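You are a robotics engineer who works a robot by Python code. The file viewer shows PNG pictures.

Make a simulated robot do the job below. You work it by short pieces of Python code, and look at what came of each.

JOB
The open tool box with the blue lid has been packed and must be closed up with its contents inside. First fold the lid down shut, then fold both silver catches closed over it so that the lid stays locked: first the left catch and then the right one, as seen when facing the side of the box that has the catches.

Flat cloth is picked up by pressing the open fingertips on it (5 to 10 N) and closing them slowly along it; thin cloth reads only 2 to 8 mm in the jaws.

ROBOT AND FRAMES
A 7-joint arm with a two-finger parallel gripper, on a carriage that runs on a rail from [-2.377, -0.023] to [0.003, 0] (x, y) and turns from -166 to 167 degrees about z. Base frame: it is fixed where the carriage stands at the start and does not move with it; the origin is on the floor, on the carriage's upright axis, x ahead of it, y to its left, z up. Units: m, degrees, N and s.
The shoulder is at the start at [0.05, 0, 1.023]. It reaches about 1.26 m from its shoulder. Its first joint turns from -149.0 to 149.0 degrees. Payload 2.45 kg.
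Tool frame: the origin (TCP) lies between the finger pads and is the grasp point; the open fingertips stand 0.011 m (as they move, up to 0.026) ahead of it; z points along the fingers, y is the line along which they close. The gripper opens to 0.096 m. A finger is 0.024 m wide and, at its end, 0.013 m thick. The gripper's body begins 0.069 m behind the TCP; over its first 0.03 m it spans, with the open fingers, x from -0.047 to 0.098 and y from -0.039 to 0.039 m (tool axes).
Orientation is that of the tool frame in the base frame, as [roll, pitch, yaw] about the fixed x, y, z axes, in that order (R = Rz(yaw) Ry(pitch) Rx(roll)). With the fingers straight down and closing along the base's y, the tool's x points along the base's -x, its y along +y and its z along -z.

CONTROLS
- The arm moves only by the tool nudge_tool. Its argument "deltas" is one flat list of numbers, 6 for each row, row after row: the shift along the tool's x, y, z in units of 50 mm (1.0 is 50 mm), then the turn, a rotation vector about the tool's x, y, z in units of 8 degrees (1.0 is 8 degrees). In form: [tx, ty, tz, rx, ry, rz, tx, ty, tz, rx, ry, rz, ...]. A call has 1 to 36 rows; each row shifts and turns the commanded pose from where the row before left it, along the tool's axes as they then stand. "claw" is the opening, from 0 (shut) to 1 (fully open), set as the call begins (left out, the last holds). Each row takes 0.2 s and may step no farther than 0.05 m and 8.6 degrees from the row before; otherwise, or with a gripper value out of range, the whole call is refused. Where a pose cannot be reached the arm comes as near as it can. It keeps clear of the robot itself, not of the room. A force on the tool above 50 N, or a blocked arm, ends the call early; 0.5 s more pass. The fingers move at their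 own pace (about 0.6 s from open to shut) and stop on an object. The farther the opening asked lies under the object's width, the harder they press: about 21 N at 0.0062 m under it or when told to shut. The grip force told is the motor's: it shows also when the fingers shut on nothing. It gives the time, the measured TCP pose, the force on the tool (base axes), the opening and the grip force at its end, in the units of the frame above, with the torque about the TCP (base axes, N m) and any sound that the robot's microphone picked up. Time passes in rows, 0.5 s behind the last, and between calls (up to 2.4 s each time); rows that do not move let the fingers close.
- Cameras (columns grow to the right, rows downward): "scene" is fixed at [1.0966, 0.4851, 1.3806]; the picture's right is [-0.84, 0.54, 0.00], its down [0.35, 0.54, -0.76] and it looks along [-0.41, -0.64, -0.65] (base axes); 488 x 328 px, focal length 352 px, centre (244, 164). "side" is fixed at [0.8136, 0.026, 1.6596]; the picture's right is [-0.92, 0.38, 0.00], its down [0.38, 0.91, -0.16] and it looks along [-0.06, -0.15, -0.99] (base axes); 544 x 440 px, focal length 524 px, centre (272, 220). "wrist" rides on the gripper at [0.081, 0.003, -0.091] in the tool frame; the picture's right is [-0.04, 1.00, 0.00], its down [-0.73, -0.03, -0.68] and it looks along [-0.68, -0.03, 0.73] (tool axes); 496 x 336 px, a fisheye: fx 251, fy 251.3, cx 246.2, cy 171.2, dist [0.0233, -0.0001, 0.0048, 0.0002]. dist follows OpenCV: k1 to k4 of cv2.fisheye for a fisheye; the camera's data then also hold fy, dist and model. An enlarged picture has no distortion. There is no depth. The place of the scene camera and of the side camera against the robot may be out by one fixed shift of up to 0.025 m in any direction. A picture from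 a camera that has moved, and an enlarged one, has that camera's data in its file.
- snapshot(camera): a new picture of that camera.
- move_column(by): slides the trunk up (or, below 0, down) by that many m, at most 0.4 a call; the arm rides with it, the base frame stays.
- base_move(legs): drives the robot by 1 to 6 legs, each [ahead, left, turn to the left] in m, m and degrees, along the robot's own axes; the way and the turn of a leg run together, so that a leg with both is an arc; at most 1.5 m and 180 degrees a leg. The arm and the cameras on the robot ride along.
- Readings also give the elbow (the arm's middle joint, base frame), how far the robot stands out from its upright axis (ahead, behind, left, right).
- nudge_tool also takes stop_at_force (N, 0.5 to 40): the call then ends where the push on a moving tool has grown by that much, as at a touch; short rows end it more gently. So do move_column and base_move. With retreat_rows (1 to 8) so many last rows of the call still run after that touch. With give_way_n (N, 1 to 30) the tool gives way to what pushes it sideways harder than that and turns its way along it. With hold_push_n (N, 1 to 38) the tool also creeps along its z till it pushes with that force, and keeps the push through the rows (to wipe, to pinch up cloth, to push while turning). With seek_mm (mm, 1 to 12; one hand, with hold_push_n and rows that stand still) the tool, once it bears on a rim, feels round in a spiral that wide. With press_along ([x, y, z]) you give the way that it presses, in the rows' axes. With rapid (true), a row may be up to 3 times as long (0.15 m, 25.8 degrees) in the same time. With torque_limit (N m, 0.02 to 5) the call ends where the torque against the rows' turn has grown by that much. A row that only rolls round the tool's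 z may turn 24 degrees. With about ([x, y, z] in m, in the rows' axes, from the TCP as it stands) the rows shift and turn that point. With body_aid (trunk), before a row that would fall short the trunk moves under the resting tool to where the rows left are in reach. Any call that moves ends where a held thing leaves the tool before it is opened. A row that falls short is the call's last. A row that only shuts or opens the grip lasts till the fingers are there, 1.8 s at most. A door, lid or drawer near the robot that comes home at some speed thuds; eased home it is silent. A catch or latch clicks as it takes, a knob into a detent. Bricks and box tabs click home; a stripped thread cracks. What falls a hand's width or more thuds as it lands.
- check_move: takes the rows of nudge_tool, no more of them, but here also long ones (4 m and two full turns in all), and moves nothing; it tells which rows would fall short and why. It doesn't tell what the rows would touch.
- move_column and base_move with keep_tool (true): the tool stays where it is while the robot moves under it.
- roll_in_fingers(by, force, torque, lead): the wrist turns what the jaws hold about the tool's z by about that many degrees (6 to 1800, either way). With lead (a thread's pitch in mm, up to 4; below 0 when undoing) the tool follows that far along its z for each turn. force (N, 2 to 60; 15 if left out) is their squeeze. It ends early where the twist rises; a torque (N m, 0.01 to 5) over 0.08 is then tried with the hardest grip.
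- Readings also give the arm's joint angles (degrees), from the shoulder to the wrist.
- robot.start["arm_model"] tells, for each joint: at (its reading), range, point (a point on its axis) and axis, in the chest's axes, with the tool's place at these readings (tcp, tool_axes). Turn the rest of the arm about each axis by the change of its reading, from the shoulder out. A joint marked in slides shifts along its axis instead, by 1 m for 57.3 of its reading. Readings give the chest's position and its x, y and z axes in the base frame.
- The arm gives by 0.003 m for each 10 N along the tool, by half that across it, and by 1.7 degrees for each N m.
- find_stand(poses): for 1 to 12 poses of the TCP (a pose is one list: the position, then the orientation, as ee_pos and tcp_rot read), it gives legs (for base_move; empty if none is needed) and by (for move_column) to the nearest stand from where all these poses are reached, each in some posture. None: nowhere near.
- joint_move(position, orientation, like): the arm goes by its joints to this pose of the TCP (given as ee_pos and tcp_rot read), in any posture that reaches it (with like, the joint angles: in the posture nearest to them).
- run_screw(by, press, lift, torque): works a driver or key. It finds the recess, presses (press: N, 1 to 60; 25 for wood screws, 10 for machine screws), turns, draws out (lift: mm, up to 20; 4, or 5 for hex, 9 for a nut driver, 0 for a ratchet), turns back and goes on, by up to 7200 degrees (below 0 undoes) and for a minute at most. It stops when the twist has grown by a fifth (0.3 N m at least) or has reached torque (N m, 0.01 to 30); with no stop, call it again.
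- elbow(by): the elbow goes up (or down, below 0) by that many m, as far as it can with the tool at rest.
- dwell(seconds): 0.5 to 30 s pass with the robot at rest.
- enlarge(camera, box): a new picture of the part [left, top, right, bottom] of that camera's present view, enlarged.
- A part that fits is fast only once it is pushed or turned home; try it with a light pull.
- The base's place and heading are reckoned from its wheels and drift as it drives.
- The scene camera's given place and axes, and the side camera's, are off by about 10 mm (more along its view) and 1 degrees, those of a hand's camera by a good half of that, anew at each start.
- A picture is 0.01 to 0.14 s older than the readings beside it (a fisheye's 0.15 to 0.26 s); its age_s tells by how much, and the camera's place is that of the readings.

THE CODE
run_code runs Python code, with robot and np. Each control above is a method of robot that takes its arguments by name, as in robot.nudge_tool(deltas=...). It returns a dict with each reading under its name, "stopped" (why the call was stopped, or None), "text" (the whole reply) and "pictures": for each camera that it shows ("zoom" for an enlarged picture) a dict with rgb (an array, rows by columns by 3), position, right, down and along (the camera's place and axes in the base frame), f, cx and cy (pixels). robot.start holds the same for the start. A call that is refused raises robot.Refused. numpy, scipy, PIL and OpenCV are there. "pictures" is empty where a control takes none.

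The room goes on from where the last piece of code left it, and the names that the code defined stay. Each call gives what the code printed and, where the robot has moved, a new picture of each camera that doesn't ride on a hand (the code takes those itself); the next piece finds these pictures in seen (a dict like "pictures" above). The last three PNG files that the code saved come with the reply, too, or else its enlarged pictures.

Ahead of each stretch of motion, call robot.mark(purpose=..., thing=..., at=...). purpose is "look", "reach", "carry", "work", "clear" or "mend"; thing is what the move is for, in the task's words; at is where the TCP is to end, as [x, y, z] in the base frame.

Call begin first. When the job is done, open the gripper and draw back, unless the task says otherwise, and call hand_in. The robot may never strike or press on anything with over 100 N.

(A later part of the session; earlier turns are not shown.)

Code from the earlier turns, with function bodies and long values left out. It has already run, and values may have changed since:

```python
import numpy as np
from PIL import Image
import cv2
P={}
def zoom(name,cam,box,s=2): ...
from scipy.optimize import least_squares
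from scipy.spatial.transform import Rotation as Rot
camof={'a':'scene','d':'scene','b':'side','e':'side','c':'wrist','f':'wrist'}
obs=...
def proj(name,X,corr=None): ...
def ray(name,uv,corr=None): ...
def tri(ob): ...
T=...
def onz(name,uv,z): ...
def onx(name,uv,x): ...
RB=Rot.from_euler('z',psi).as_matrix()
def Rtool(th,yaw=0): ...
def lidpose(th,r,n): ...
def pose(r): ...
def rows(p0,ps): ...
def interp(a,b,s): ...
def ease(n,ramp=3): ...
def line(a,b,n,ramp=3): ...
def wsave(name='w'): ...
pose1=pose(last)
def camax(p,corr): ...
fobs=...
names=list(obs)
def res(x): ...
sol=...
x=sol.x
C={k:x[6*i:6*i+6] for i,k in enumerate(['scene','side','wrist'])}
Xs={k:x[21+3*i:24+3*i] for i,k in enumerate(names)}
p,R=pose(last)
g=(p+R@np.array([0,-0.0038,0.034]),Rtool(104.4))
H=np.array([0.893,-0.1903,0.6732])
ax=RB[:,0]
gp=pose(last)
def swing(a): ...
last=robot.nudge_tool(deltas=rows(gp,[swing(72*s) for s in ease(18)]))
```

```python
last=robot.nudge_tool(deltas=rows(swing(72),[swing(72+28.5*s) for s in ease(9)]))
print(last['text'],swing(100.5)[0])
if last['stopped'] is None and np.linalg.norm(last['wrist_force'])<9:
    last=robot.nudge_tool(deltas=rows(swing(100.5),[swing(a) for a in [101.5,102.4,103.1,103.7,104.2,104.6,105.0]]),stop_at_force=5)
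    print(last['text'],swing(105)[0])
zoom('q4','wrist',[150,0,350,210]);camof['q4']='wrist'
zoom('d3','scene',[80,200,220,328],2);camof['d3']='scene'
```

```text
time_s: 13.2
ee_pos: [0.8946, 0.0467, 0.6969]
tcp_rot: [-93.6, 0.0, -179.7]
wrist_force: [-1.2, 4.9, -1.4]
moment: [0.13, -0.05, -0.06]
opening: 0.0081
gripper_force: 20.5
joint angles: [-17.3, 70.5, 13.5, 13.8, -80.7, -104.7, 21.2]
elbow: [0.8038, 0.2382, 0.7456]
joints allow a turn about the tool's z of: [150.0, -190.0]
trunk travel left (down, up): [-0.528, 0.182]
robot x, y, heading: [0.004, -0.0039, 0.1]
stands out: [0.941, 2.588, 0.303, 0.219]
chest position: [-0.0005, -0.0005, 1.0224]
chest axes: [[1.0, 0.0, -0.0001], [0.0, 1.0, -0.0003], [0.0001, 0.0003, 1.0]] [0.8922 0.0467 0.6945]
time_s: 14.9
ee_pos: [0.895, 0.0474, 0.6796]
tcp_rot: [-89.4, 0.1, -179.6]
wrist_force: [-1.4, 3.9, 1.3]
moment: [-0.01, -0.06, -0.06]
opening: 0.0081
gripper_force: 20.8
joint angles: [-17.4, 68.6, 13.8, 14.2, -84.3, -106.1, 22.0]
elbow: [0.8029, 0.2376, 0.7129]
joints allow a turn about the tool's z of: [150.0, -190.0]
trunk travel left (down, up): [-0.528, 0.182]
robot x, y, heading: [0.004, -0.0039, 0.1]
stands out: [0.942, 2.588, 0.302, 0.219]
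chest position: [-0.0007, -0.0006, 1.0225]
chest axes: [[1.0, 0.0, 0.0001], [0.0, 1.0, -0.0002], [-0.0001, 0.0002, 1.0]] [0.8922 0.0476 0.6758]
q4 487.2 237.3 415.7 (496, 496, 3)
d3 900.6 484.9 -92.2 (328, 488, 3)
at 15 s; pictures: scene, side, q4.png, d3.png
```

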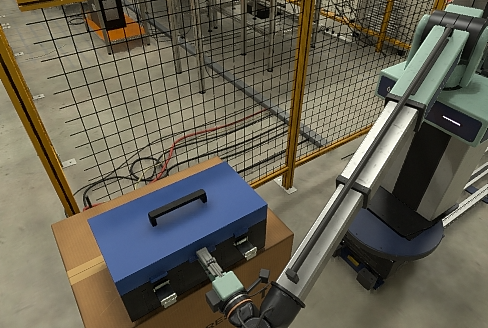

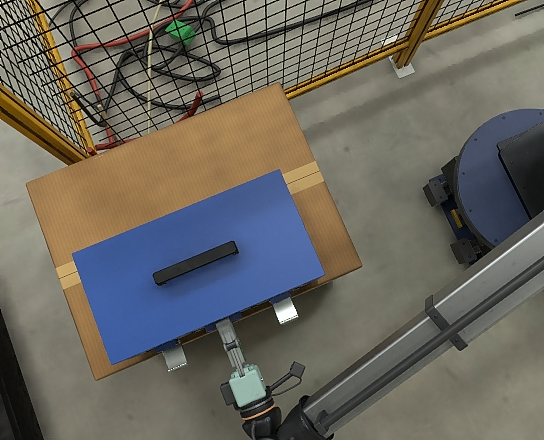

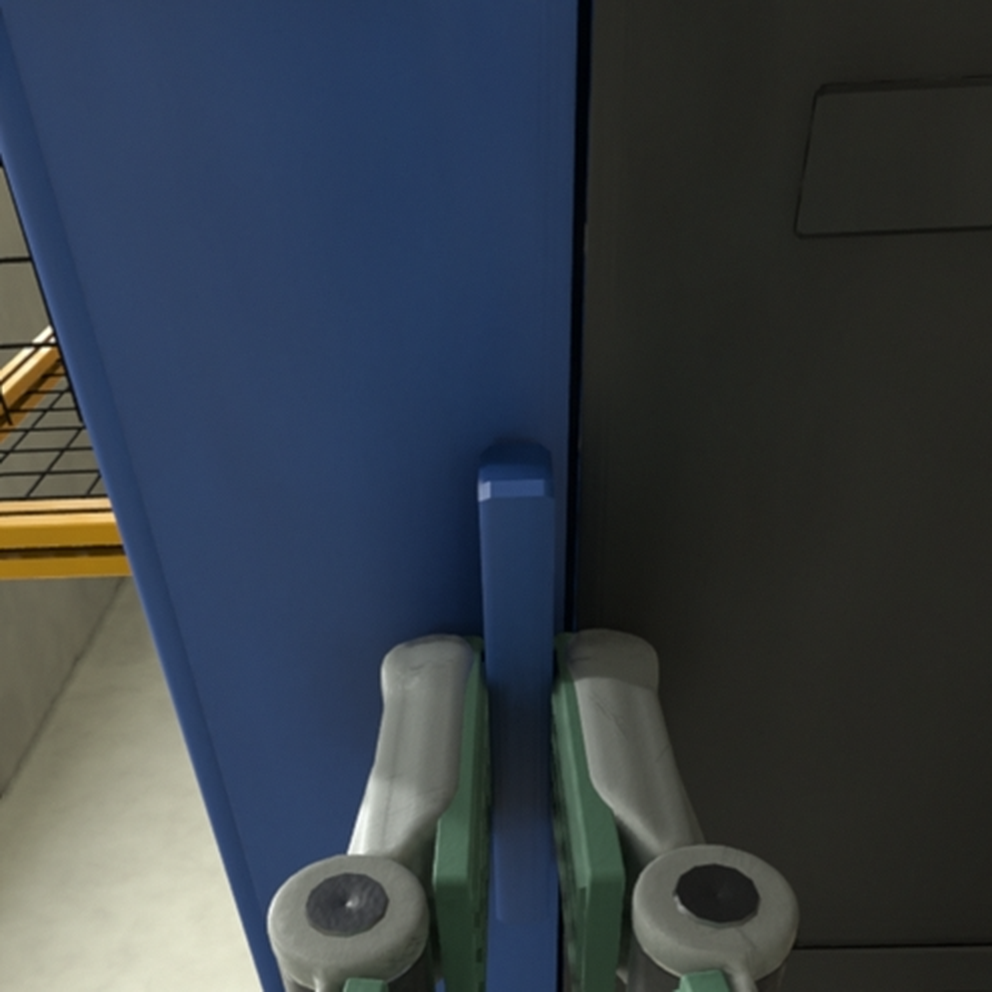

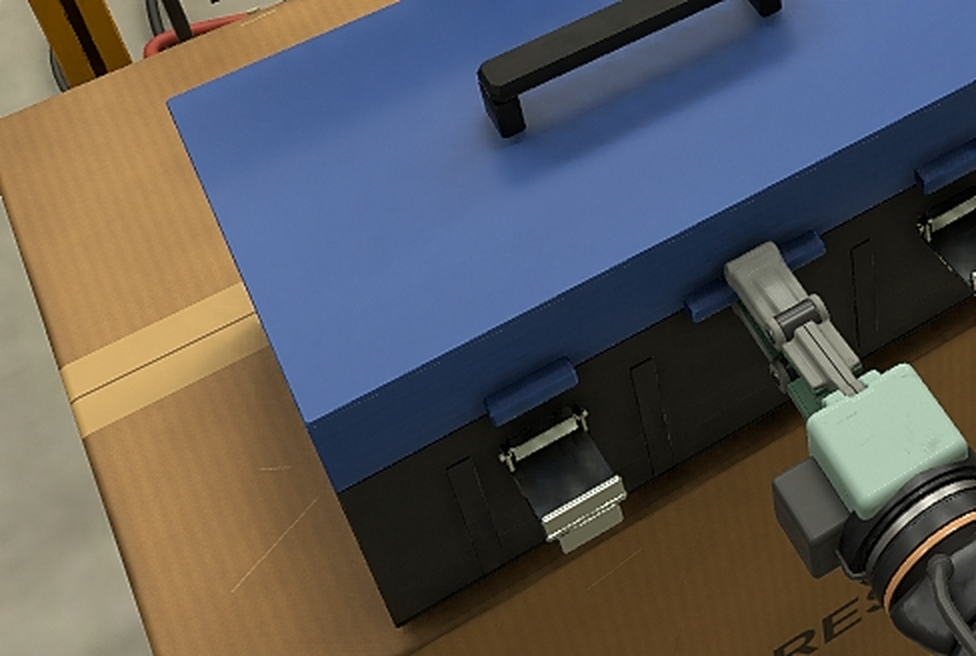

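```python
p,R=pose(last)
zoom('q5','wrist',[170,70,340,250]);camof['q5']='wrist'
def ontoolx(name,uv,x,ps):
    o,d=ray(name,uv); o=ps[1].T@(o-ps[0]); d=ps[1].T@d; return o+d*(x-o[0])/d[0]
for uv in [(470,637),(440,634),(405,641),(385,656),(381,690),(383,710),(370,770),(350,850)]: print(uv,ontoolx('q4',uv,0.011,(p,R)))
for uv in [(347,903),(269,915)]: print(uv,ontoolx('q4',uv,0.014,(p,R)))
from PIL import ImageDraw
# finger outline (u: up = -tool y, w: along tool z)
arc=[(0.008+0.005*np.sin(t),0.020+0.005*np.cos(t)) for t in np.linspace(0,np.pi/2,10)]
half=[(0,0.025)]+arc+[(0.013,0.016),(0.011,0.012),(0.011,-0.012),(0.018,-0.018),(0.018,-0.028),(0.015,-0.06)]
fo=np.array(half+[(-u,w) for u,w in half[::-1]])
cat=np.array([(-0.004,0.009),(0.0425,0.009),(0.0425,-0.0005),(0.0465,-0.0005),(0.047,0.0225),(0.044,0.0225),(0.044,0.0115),(-0.004,0.0115)])
def catpoly(ph):
    t=np.radians(ph); return cat[:,:1]*np.array([np.cos(t),np.sin(t)])+cat[:,1:]*np.array([np.sin(t),-np.cos(t)])
def fpoly(c,tau):
    t=np.radians(tau); return c+(fo[:,:1]-0.008)*np.array([-np.sin(t),np.cos(t)])+(fo[:,1:]-0.020)*np.array([-np.cos(t),-np.sin(t)])
def hit(A,B):
    A=(A*1000).astype(np.float32);B=(B*1000).astype(np.float32)
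    if any(cv2.pointPolygonTest(A,(float(q[0]),float(q[1])),False)>0 for q in B): return 'tab'
    if any(cv2.pointPolygonTest(B,(float(q[0]),float(q[1])),False)>0 for q in A): return 'plate'
def cpath(al):
    r=np.interp(al,[-30,0,30,50,64],[0.047,0.045,0.041,0.038,0.037]); return r*np.array([np.cos(np.radians(al)),np.sin(np.radians(al))])
im=Image.new('RGB',(1200,800),'white');dr=ImageDraw.Draw(im);ph=9;tau=15
for i,al in enumerate(np.linspace(-30,64,12)):
    c=cpath(al);F=fpoly(c,tau);h=None
    while hit(F,catpoly(ph)) and ph<100: h=hit(F,catpoly(ph));ph+=0.25
    tip=catpoly(ph)[5]-c
    print(round(al),c,ph,h,round(1000*tip@np.array([np.cos(np.radians(tau)),np.sin(np.radians(tau))]),1))
    o=np.array([30+300*(i%4),150+260*(i//4)])
    for Q,col in((F,'green'),(catpoly(ph),'black')): dr.polygon([tuple(o+q*[2000,-2000]) for q in Q],outline=col)
im.save('sim.png')
pivL=np.array([1.003,0.0262,0.6458]);pivR=np.array([0.779,0.024,0.6459])
def cpose(piv,c,tau,yaw):
    R=Rtool(tau,yaw); return piv+RB@np.array([0,c[0],c[1]])-R@np.array([0,-0.008,0.020]),R
for tau_,yaw in [(15,0),(15,3),(15,5),(20,0),(20,3)]:
    ps=[cpose(pivL,c,tau_,yaw) for c in [(0.042,-0.037),cpath(-20),cpath(0),cpath(30),cpath(64),(0.05,0.03)]]
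    print(tau_,yaw,[round(np.linalg.norm(q-Q[:,2]*0.2166-np.array([0.05,0,1.0224])),3) for q,Q in ps],robot.check_move(deltas=rows((p,R),ps))['text'])
```

```text
q5 632.7 221.5 281.4 (496, 496, 3)
(470, 637) [ 0.011  -0.0093  0.0296]
(440, 634) [ 0.011  -0.0133  0.0306]
(405, 641) [ 0.011  -0.018   0.0291]
(385, 656) [ 0.011  -0.0204  0.0255]
(381, 690) [ 0.011  -0.0203  0.0177]
(383, 710) [ 0.011  -0.0197  0.0134]
(370, 770) [ 0.011  -0.0202  0.0019]
(350, 850) [ 0.011  -0.0211 -0.0112]
(347, 903) [ 0.014  -0.0199 -0.0215]
(269, 915) [ 0.014  -0.0271 -0.0229]
-30 [ 0.0407 -0.0235] 9 None 8.2
-21 [ 0.0432 -0.017 ] 13.75 tab 6.2
-13 [ 0.0447 -0.0102] 21.75 tab 5.8
-4 [ 0.0452 -0.0034] 29.5 tab 5.5
4 [0.0443 0.0032] 37.5 tab 5.6
13 [0.0422 0.0095] 44.75 tab 6.1
21 [0.0393 0.0153] 51.75 tab 6.8
30 [0.0356 0.0204] 58.25 tab 7.8
38 [0.0312 0.0247] 64.5 tab 9.2
47 [0.0263 0.0281] 72.5 plate 10.0
55 [0.0213 0.031 ] 81.5 plate 9.6
64 [0.0162 0.0333] 90.5 plate 8.5
15 0 [np.float64(1.059), np.float64(1.052), np.float64(1.048), np.float64(1.039), np.float64(1.03), np.float64(1.04)] would fall short: row 1 (row 1: joint 3, 4 at its end (1 is at the shoulder); short by 0.01 m and 1.0 degrees; another posture of the arm reaches the last pose; with body_aid the robot looks for a place from which the rows are in reach)
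15 3 [np.float64(1.048), np.float64(1.041), np.float64(1.037), np.float64(1.028), np.float64(1.019), np.float64(1.029)] every row is in reach
15 5 [np.float64(1.041), np.float64(1.034), np.float64(1.029), np.float64(1.02), np.float64(1.012), np.float64(1.022)] every row is in reach
20 0 [np.float64(1.051), np.float64(1.045), np.float64(1.04), np.float64(1.032), np.float64(1.024), np.float64(1.033)] every row is in reach
20 3 [np.float64(1.04), np.float64(1.034), np.float64(1.029), np.float64(1.021), np.float64(1.013), np.float64(1.022)] every row is in reach
at 15 s; pictures: scene, side, q5.png, sim.png
```

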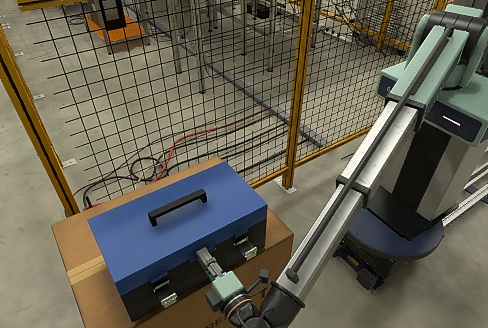

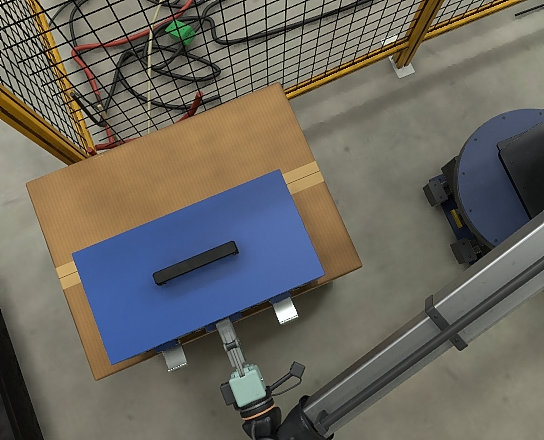

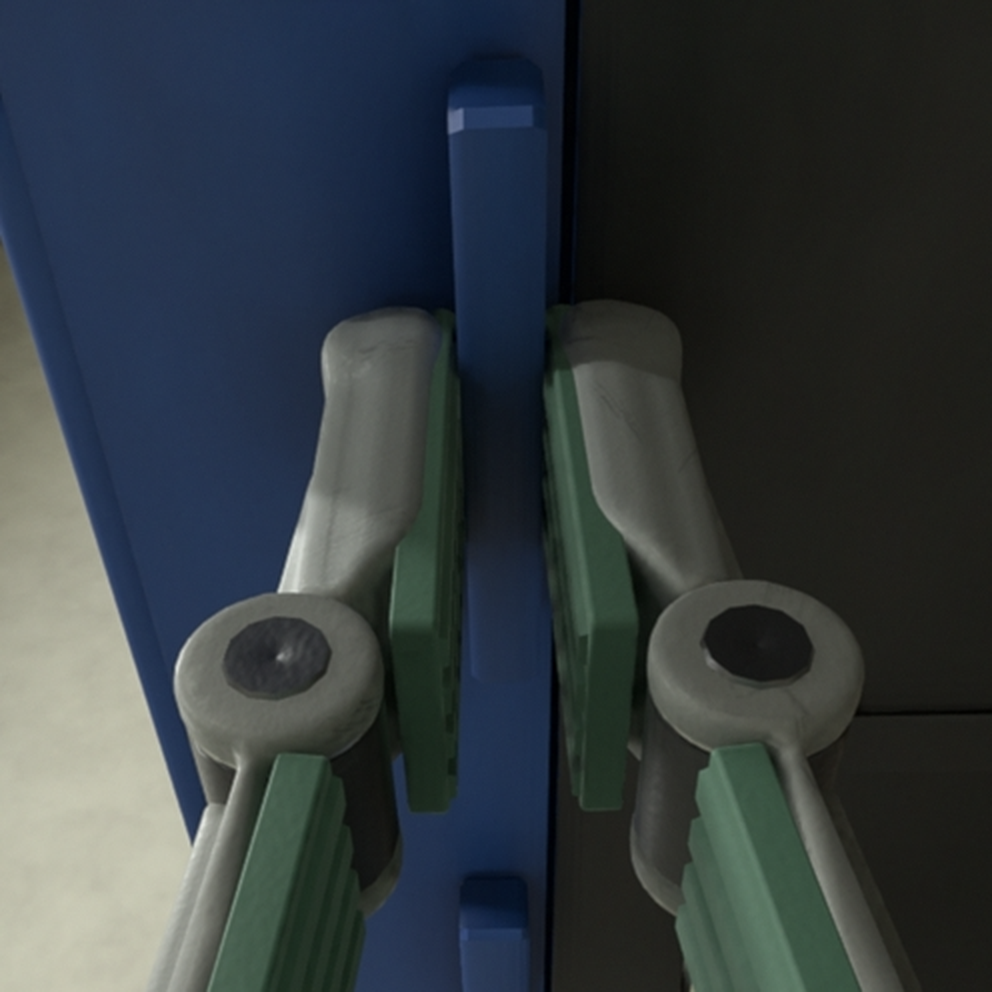

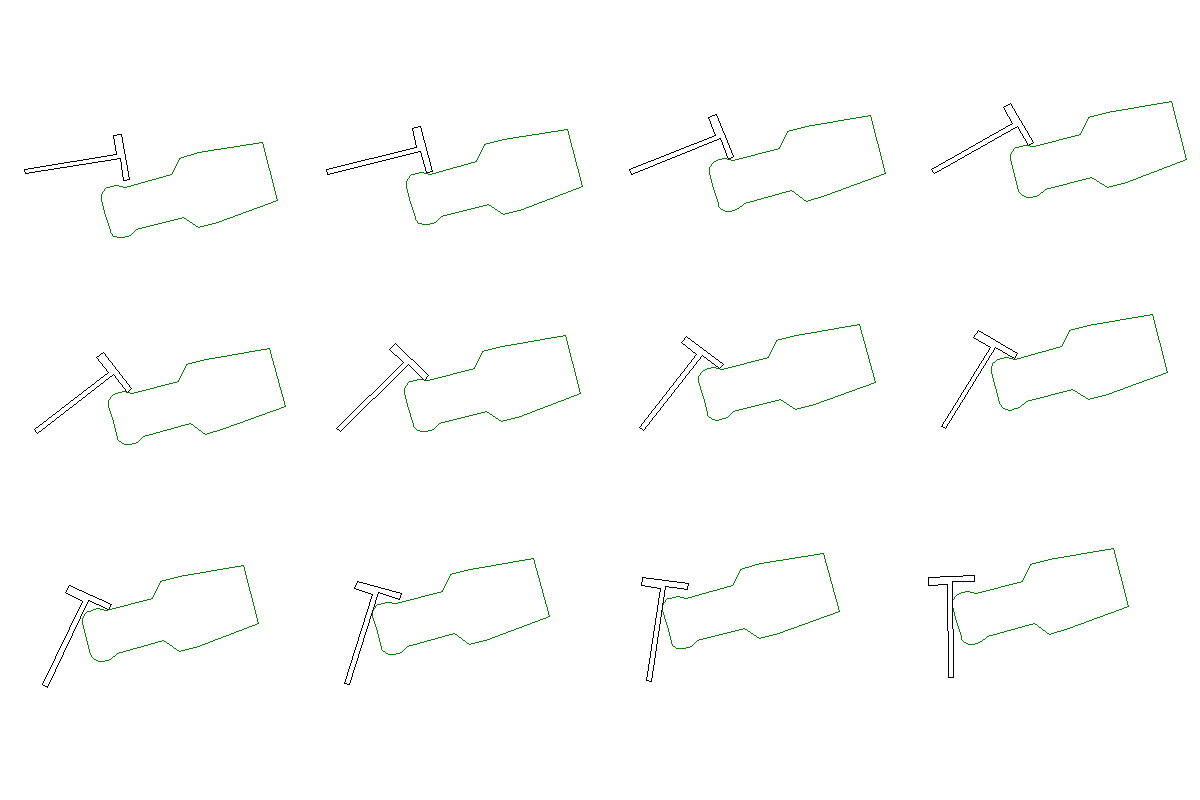

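```python
def camM(p): return np.array(p['position']),np.array([p['right'],p['down'],p['along']]).T
for nm,ps in (('c',pose(robot.start)),('q',pose1),('q4',pose(last)),('q5',pose(last))):
    o,M=camM(P[nm]); print(nm,ps[1].T@(o-ps[0]),Rot.from_matrix(ps[1].T@M).as_euler('xyz',degrees=True))
for uv in [(440,312),(405,308),(350,318),(325,342),(321,380)]: print(uv,ontoolx('q5',uv,0.011,pose(last)))
zoom('a2','scene',[135,255,215,325]);camof['a2']='scene'
zoom('k2','side',[145,330,205,380]);camof['k2']='side'
zoom('u','wrist',[215,215,345,320]);camof['u']='wrist'
for k in ['pinLR','hookL_R','thumbL_R','thumbL_L']: print(k,proj('u',Xs[k]).round())
```

```text
c [ 0.0806  0.004  -0.0913] [-42.7595   0.0295  92.3406]
q [ 0.0806  0.0051 -0.0906] [-42.7823  -0.0035  92.0999]
q4 [ 0.0831  0.0023 -0.0915] [-42.6705  -0.1337  92.1228]
q5 [ 0.0831  0.0023 -0.0915] [-42.6705  -0.1337  92.1228]
(440, 312) [ 0.011  -0.009   0.0293]
(405, 308) [ 0.011  -0.0126  0.0302]
(350, 318) [ 0.011  -0.0182  0.0286]
(325, 342) [ 0.011  -0.0205  0.0242]
(321, 380) [ 0.011  -0.0203  0.0176]
a2 1646.9 567.3 -426.4 (328, 488, 3)
k2 4614.3 1125.6 -968.0 (440, 544, 3)
u 813.8 114.2 -111.2 (496, 496, 3)
pinLR [633. 206.]
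hookL_R [616. 607.]
thumbL_R [859. 695.]
thumbL_L [790. 787.]
at 15 s; pictures: a2.png, k2.png, u.png
```

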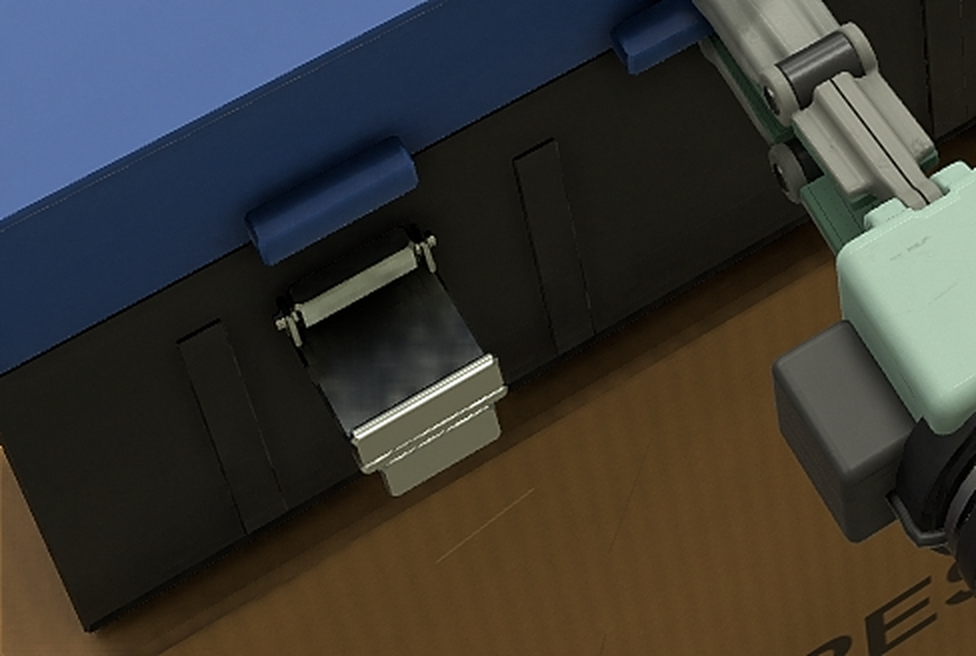

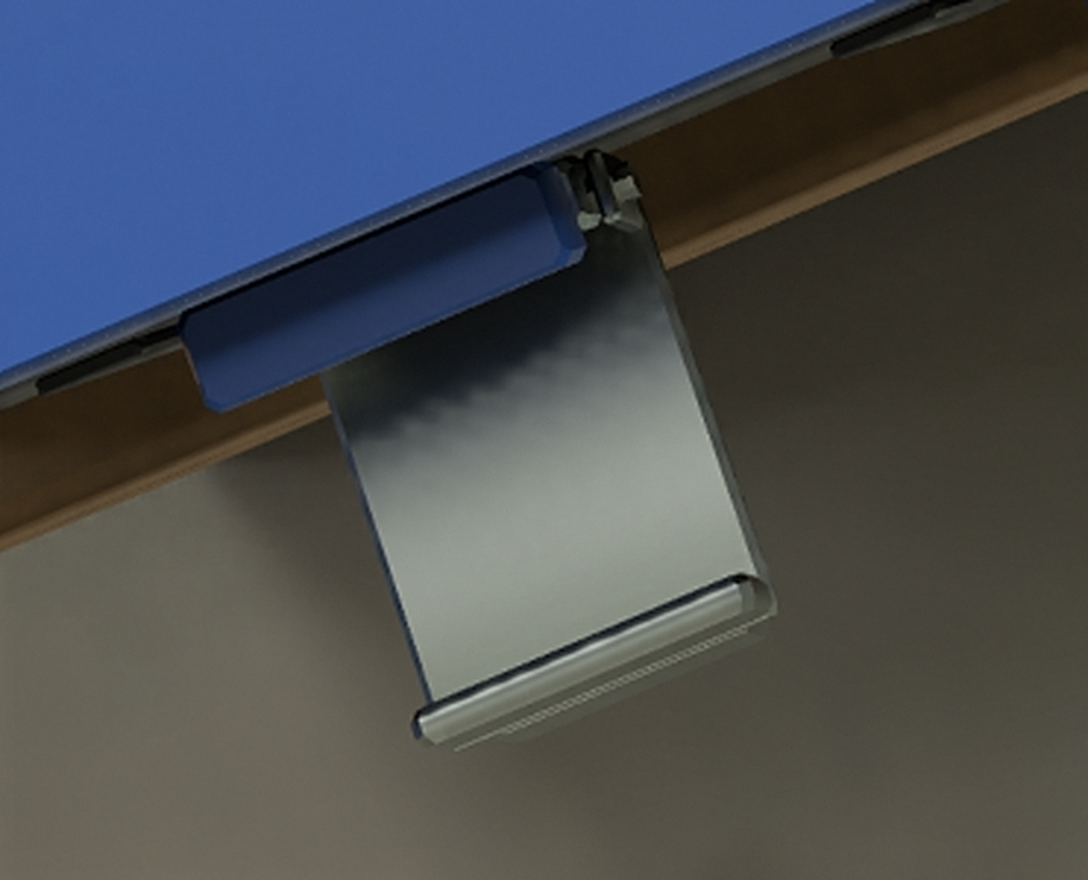

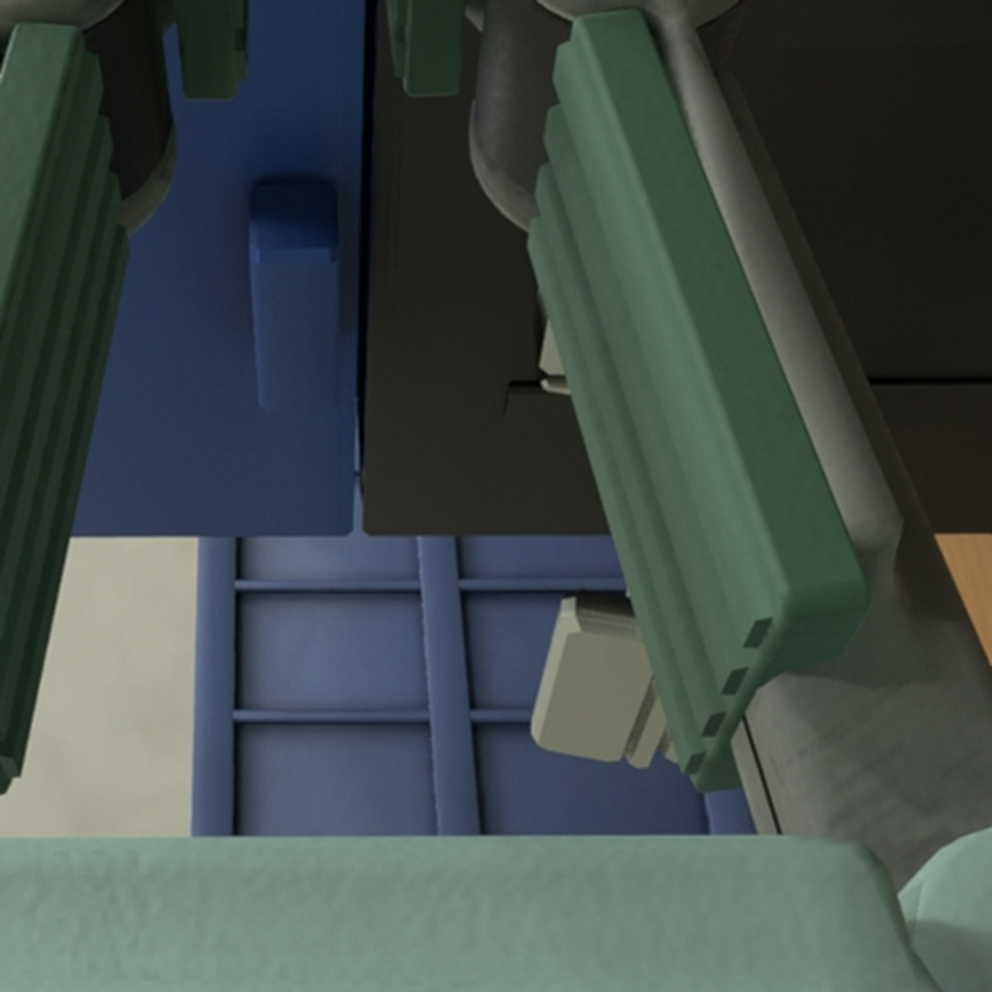

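```python
pivL=np.array([1.004,0.0236,0.6462]);pivR=np.array([0.780,0.022,0.6462])
tau,yaw=18,2
from scipy.interpolate import CubicSpline
def spline(way,n,ramp=3):
    pts=np.array([w[0] for w in way]); d=np.r_[0,np.cumsum(np.linalg.norm(np.diff(pts,axis=0),axis=1))]; d/=d[-1]
    from scipy.interpolate import PchipInterpolator as PI
    f=PI(d,pts); rv=PI(d,np.array([Rot.from_matrix(way[0][1].T@w[1]).as_rotvec() for w in way]))
    return [(f(s),way[0][1]@Rot.from_rotvec(rv(s)).as_matrix()) for s in ease(n,ramp)]
cmd=swing(105)
back=(cmd[0]+np.array([0.002,0.024,0]),Rtool(1))
robot.mark(purpose='clear',thing='blue lid',at=[float(v) for v in back[0]])
last=robot.nudge_tool(deltas=[0]*6,claw=0.22); print(last['opening'],last['wrist_force'],last['stopped'])
last=robot.nudge_tool(deltas=rows(cmd,line(cmd,back,2,1))); print(last['text'])
under=cpose(pivL,(0.041,-0.031),tau,yaw)
mid=cpose(pivL+np.array([-0.05,0,0]),(0.042,-0.033),14,1.5)
path=spline([back,mid,under],9,2)
robot.mark(purpose='reach',thing='left silver catch',at=[float(v) for v in under[0]])
last=robot.nudge_tool(deltas=rows(back,path),claw=0); cmd=under
print(last['text'],cmd[0])
o1,M1=camM(P['q']); camT=(pose1[1].T@(o1-pose1[0]),pose1[1].T@M1)
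def wz(name,box):
    z=zoom(name,'wrist',box);camof[name]='wrist';p,R=pose(last);M=R@camT[1]
    z['position']=p+R@camT[0];z['right'],z['down'],z['along']=M.T
wz('v',[150,40,330,220])
zoom('a3','scene',[135,255,215,325]);camof['a3']='scene'
zoom('k3','side',[145,330,205,380]);camof['k3']='side'
```

```text
0.0208 [-0.6, 0.4, 0.4] None
time_s: 17.2
ee_pos: [0.8973, 0.0704, 0.6766]
tcp_rot: [-90.8, 0.1, -179.1]
wrist_force: [0.1, 0.0, -0.5]
moment: [-0.02, 0.02, -0.01]
opening: 0.0208
gripper_force: 0.1
joint angles: [-18.8, 68.9, 14.0, 14.4, -82.6, -106.4, 22.4]
elbow: [0.8053, 0.2572, 0.7148]
joints allow a turn about the tool's z of: [150.0, -190.0]
trunk travel left (down, up): [-0.528, 0.182]
robot x, y, heading: [0.004, -0.0039, 0.1]
stands out: [0.943, 2.588, 0.325, 0.218]
chest position: [-0.0006, -0.0008, 1.0224]
chest axes: [[1.0, 0.0, 0.0], [0.0, 1.0, 0.0], [0.0, 0.0, 1.0]]
time_s: 19.5
ee_pos: [1.0046, 0.0851, 0.6154]
tcp_rot: [-107.8, 0.0, -177.4]
wrist_force: [0.5, 0.5, 0.1]
moment: [0.01, 0.0, -0.01]
opening: 0.0001
gripper_force: 16.8
joint angles: [-17.2, 71.0, 16.6, 17.0, -68.2, -97.2, 22.7]
elbow: [0.9028, 0.2625, 0.7128]
joints allow a turn about the tool's z of: [150.0, -190.0]
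trunk travel left (down, up): [-0.528, 0.182]
robot x, y, heading: [0.004, -0.0039, 0.1]
stands out: [1.049, 2.588, 0.343, 0.219]
chest position: [-0.0006, -0.0008, 1.0224]
chest axes: [[1.0, 0.0, 0.0], [0.0, 1.0, 0.0], [0.0, 0.0, 1.0]] [1.0026 0.0861 0.6138]
v 603.9 266.5 367.3 (496, 496, 3)
a3 1646.9 567.3 -426.4 (328, 488, 3)
k3 4614.3 1125.6 -968.0 (440, 544, 3)
at 20 s; pictures: scene, side, v.png, a3.png, k3.png
```

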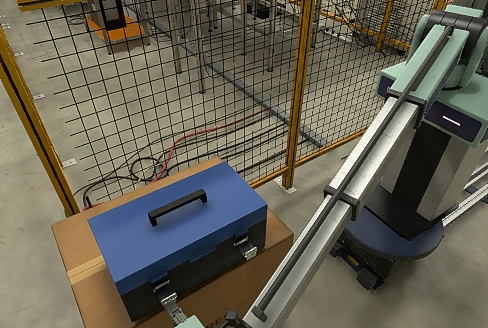

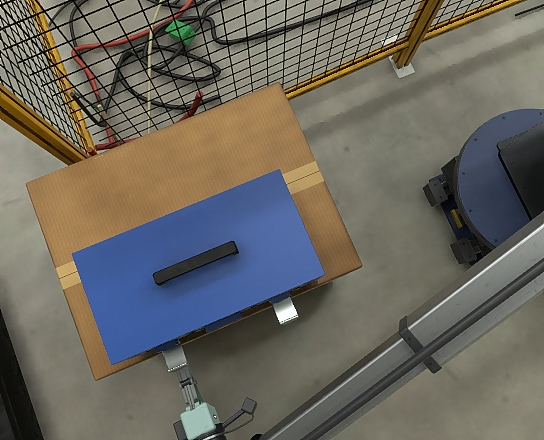

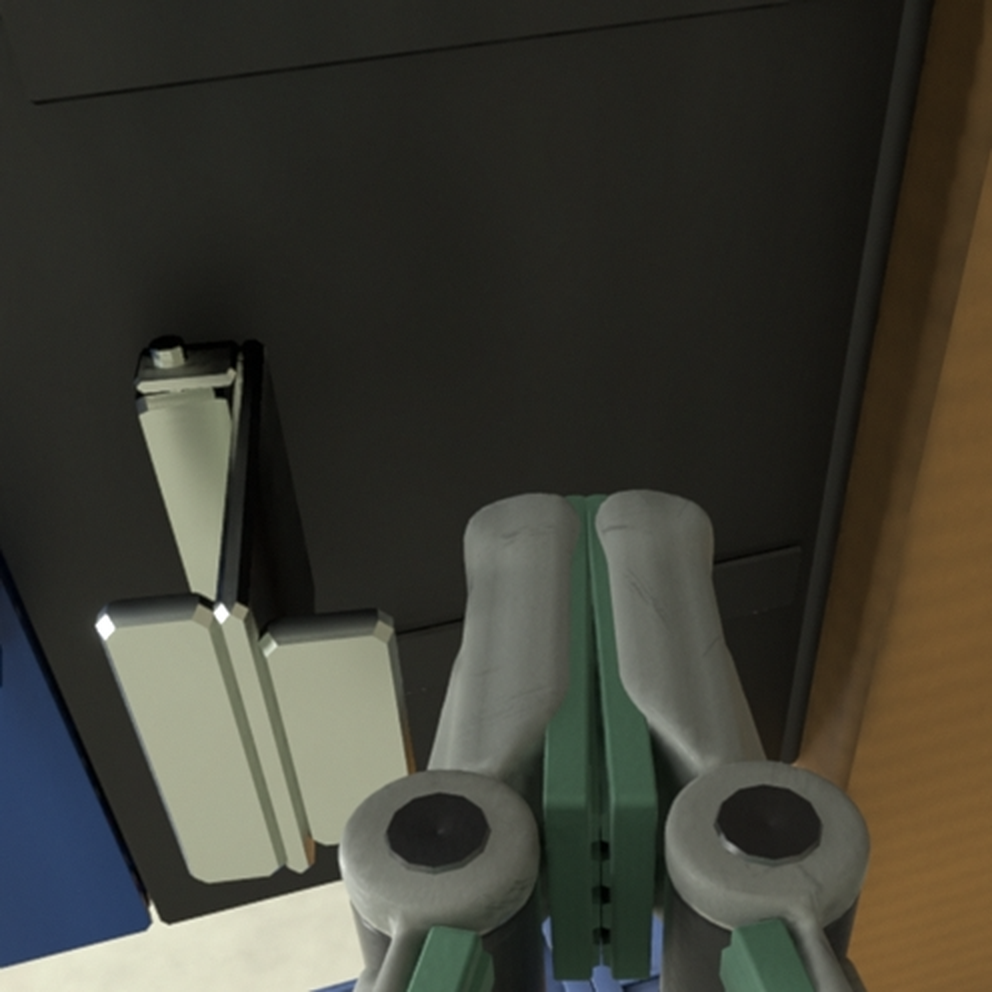

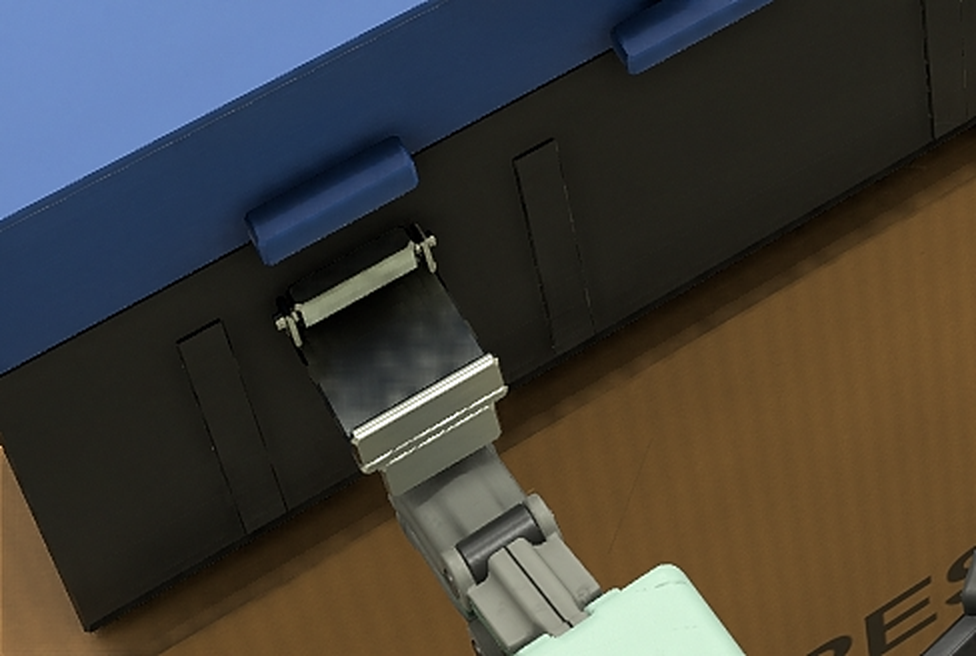

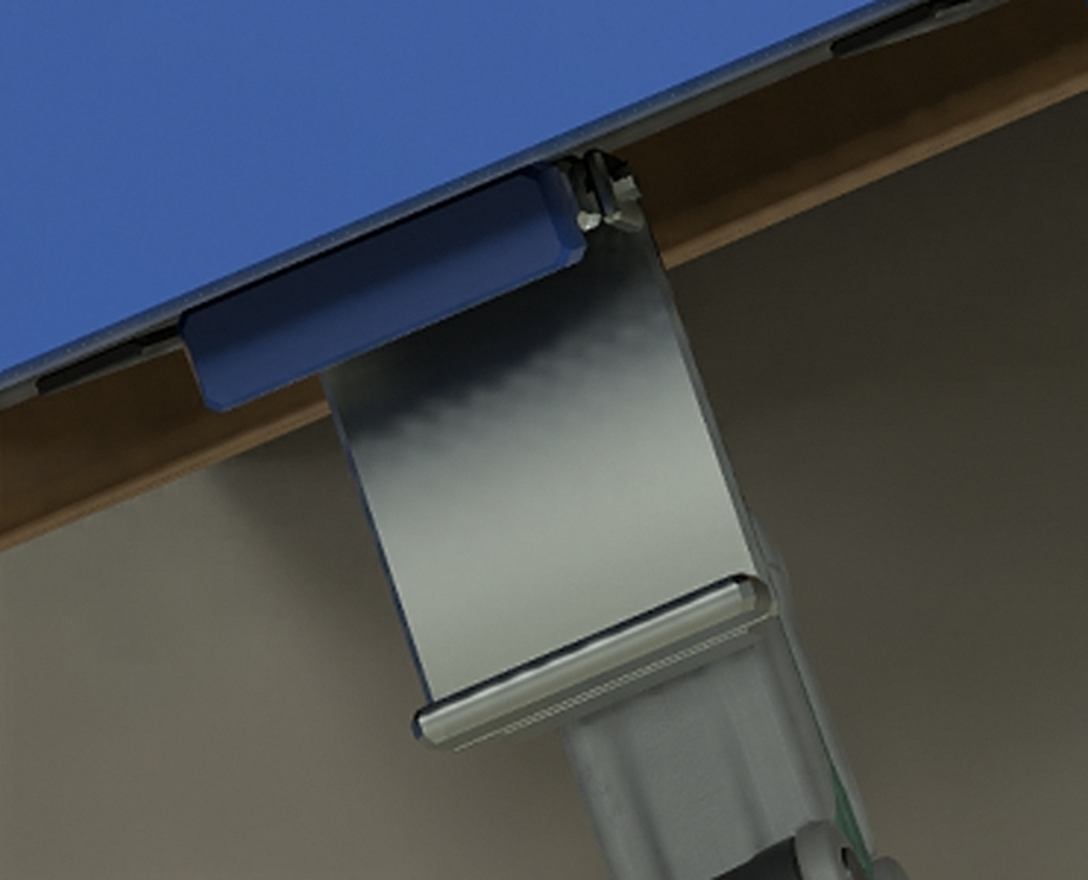

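```python
print('pin',tri({'v':(167,343),'a3':(434,240),'k3':(635,184)}),onx('v',(167,343),0.983))
print('thumb',tri({'v':(391,628),'a3':(499,438),'k3':(765,640)}),onx('v',(391,628),0.989))
print('hook',tri({'v':(103,627),'a3':(495,359),'k3':(748,600)}))
als=-30+(49+30)*ease(9,2)
ps=[cpose(pivL,cpath(-30),tau,yaw)]+[cpose(pivL,cpath(a),tau,yaw*(1-(a+30)/79)) for a in als]
robot.mark(purpose='work',thing='left silver catch',at=[float(v) for v in cpose(pivL,cpath(64),tau,0)[0]])
last=robot.nudge_tool(deltas=rows(cmd,ps),stop_at_force=8); cmd=ps[-1]
print(last['text'],cmd[0])
wz('v2',[150,40,330,220])
zoom('a4','scene',[135,255,215,325]);camof['a4']='scene'
zoom('k4','side',[145,330,205,380]);camof['k4']='side'
```

```text
pin (array([0.9847, 0.0252, 0.6458]), [np.float64(3.2), np.float64(1.5), np.float64(1.9)]) [0.983  0.0361 0.6455]
thumb (array([0.9912, 0.0748, 0.6317]), [np.float64(2.7), np.float64(0.9), np.float64(1.8)]) [0.989  0.0814 0.6323]
hook (array([0.9871, 0.0698, 0.6561]), [np.float64(3.6), np.float64(1.5), np.float64(2.2)])
time_s: 23.1
ee_pos: [1.0043, 0.0677, 0.6738]
tcp_rot: [-108.0, 0.0, -179.5]
wrist_force: [0.0, 0.9, 0.5]
moment: [-0.02, -0.01, -0.01]
opening: 0.0001
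gripper_force: 17.5
joint angles: [-16.0, 74.2, 16.2, 16.5, -68.2, -99.2, 20.1]
elbow: [0.9097, 0.2482, 0.768]
joints allow a turn about the tool's z of: [150.0, -190.0]
trunk travel left (down, up): [-0.528, 0.182]
robot x, y, heading: [0.004, -0.0039, 0.1]
stands out: [1.051, 2.588, 0.324, 0.218]
chest position: [-0.0006, -0.0008, 1.0224]
chest axes: [[1.0, -0.0001, 0.0], [0.0001, 1.0, 0.0], [0.0, 0.0, 1.0]] [1.0035 0.0701 0.6736]
v2 603.9 266.5 367.3 (496, 496, 3)
a4 1646.9 567.3 -426.4 (328, 488, 3)
k4 4614.3 1125.6 -968.0 (440, 544, 3)
at 23 s; pictures: scene, side, v2.png, a4.png, k4.png
```

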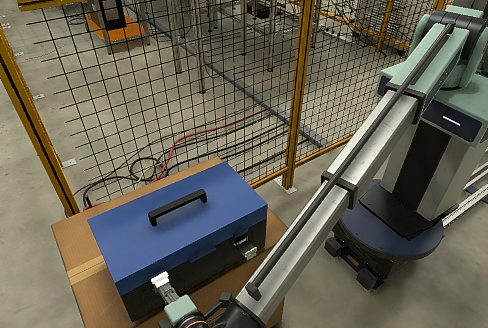

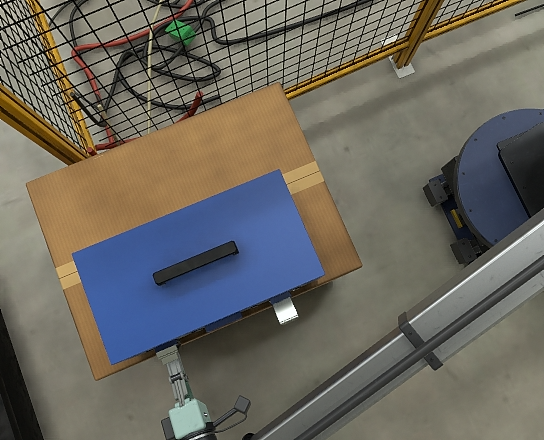

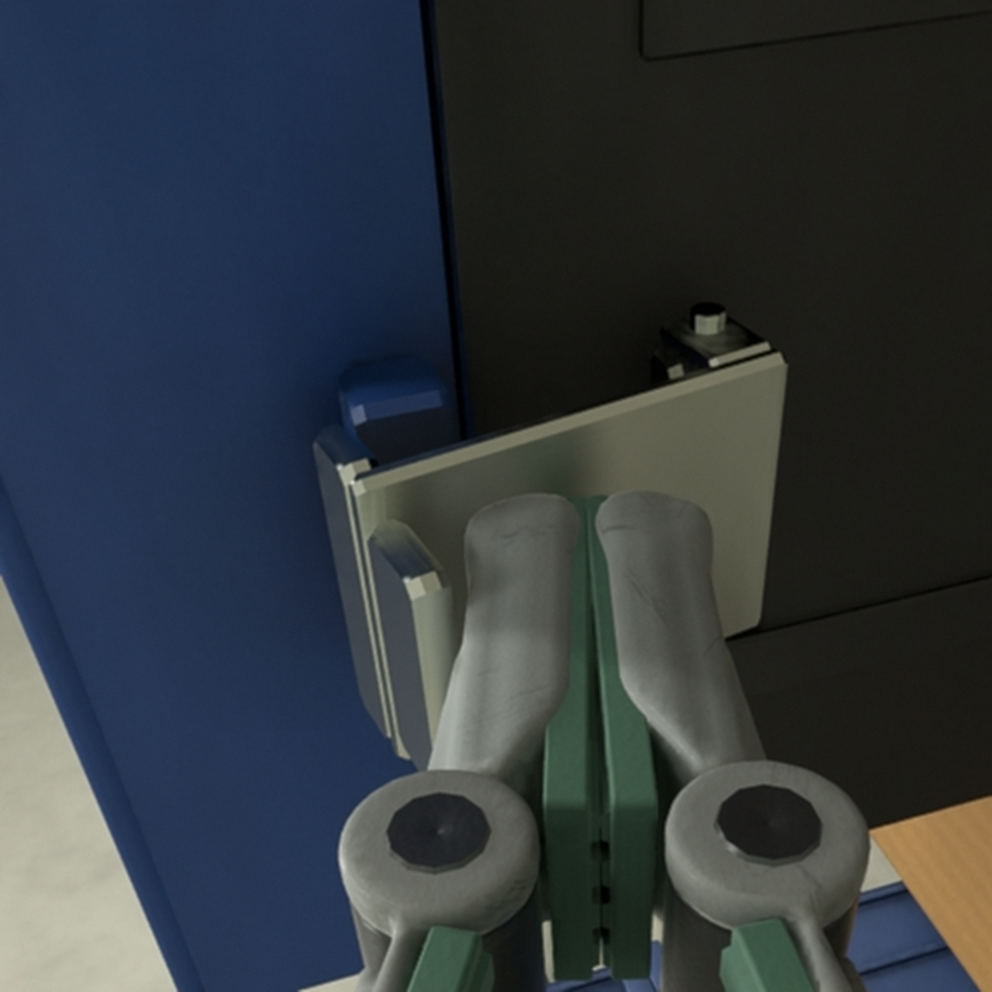

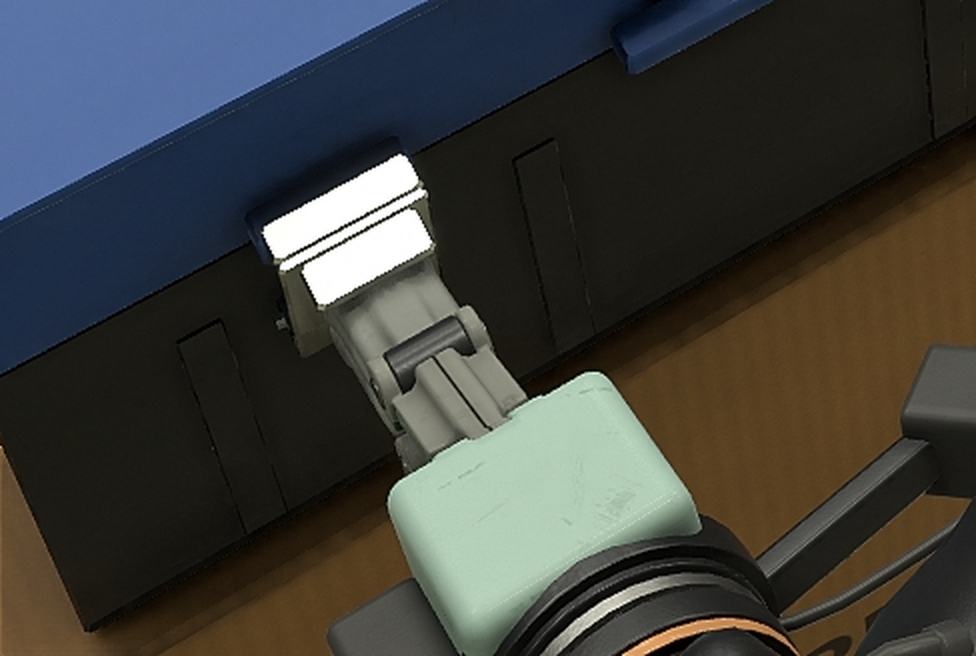

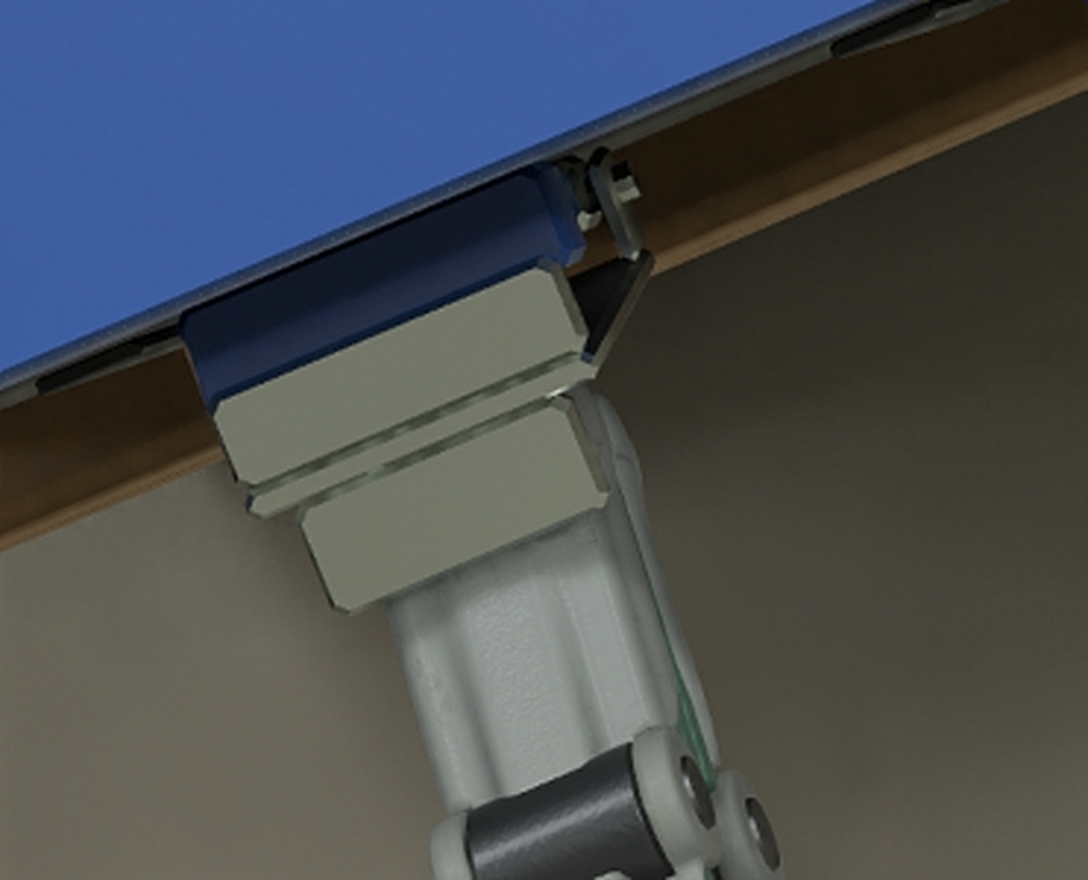

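```python
ps=[cpose(pivL,cpath(a),tau,0) for a in [52.5,56,59,61.5,63.5,65]]
last=robot.nudge_tool(deltas=rows(cmd,ps),stop_at_force=9); cmd=ps[-1]
print(last['text'],cmd[0])
wz('v3',[150,40,330,220])
zoom('a5','scene',[135,255,215,325]);camof['a5']='scene'
zoom('k5','side',[145,330,205,380]);camof['k5']='side'
```

```text
time_s: 24.6
ee_pos: [1.0048, 0.0619, 0.677]
tcp_rot: [-108.1, -0.1, -179.3]
wrist_force: [-0.5, 4.8, -2.0]
moment: [0.05, -0.07, -0.02]
opening: 0.0001
gripper_force: 17.2
joint angles: [-15.7, 74.3, 16.1, 16.4, -68.2, -98.8, 19.8]
elbow: [0.9087, 0.2409, 0.7743]
joints allow a turn about the tool's z of: [150.0, -190.0]
trunk travel left (down, up): [-0.528, 0.182]
robot x, y, heading: [0.004, -0.0039, 0.1]
stands out: [1.051, 2.588, 0.318, 0.219]
chest position: [-0.0005, -0.0005, 1.0223]
chest axes: [[1.0, 0.0005, -0.0002], [-0.0005, 1.0, -0.0003], [0.0002, 0.0003, 1.0]]
heard: click [1.0036 0.0607 0.6783]
v3 603.9 266.5 367.3 (496, 496, 3)
a5 1646.9 567.3 -426.4 (328, 488, 3)
k5 4614.3 1125.6 -968.0 (440, 544, 3)
at 25 s; pictures: scene, side, v3.png, a5.png, k5.png
```

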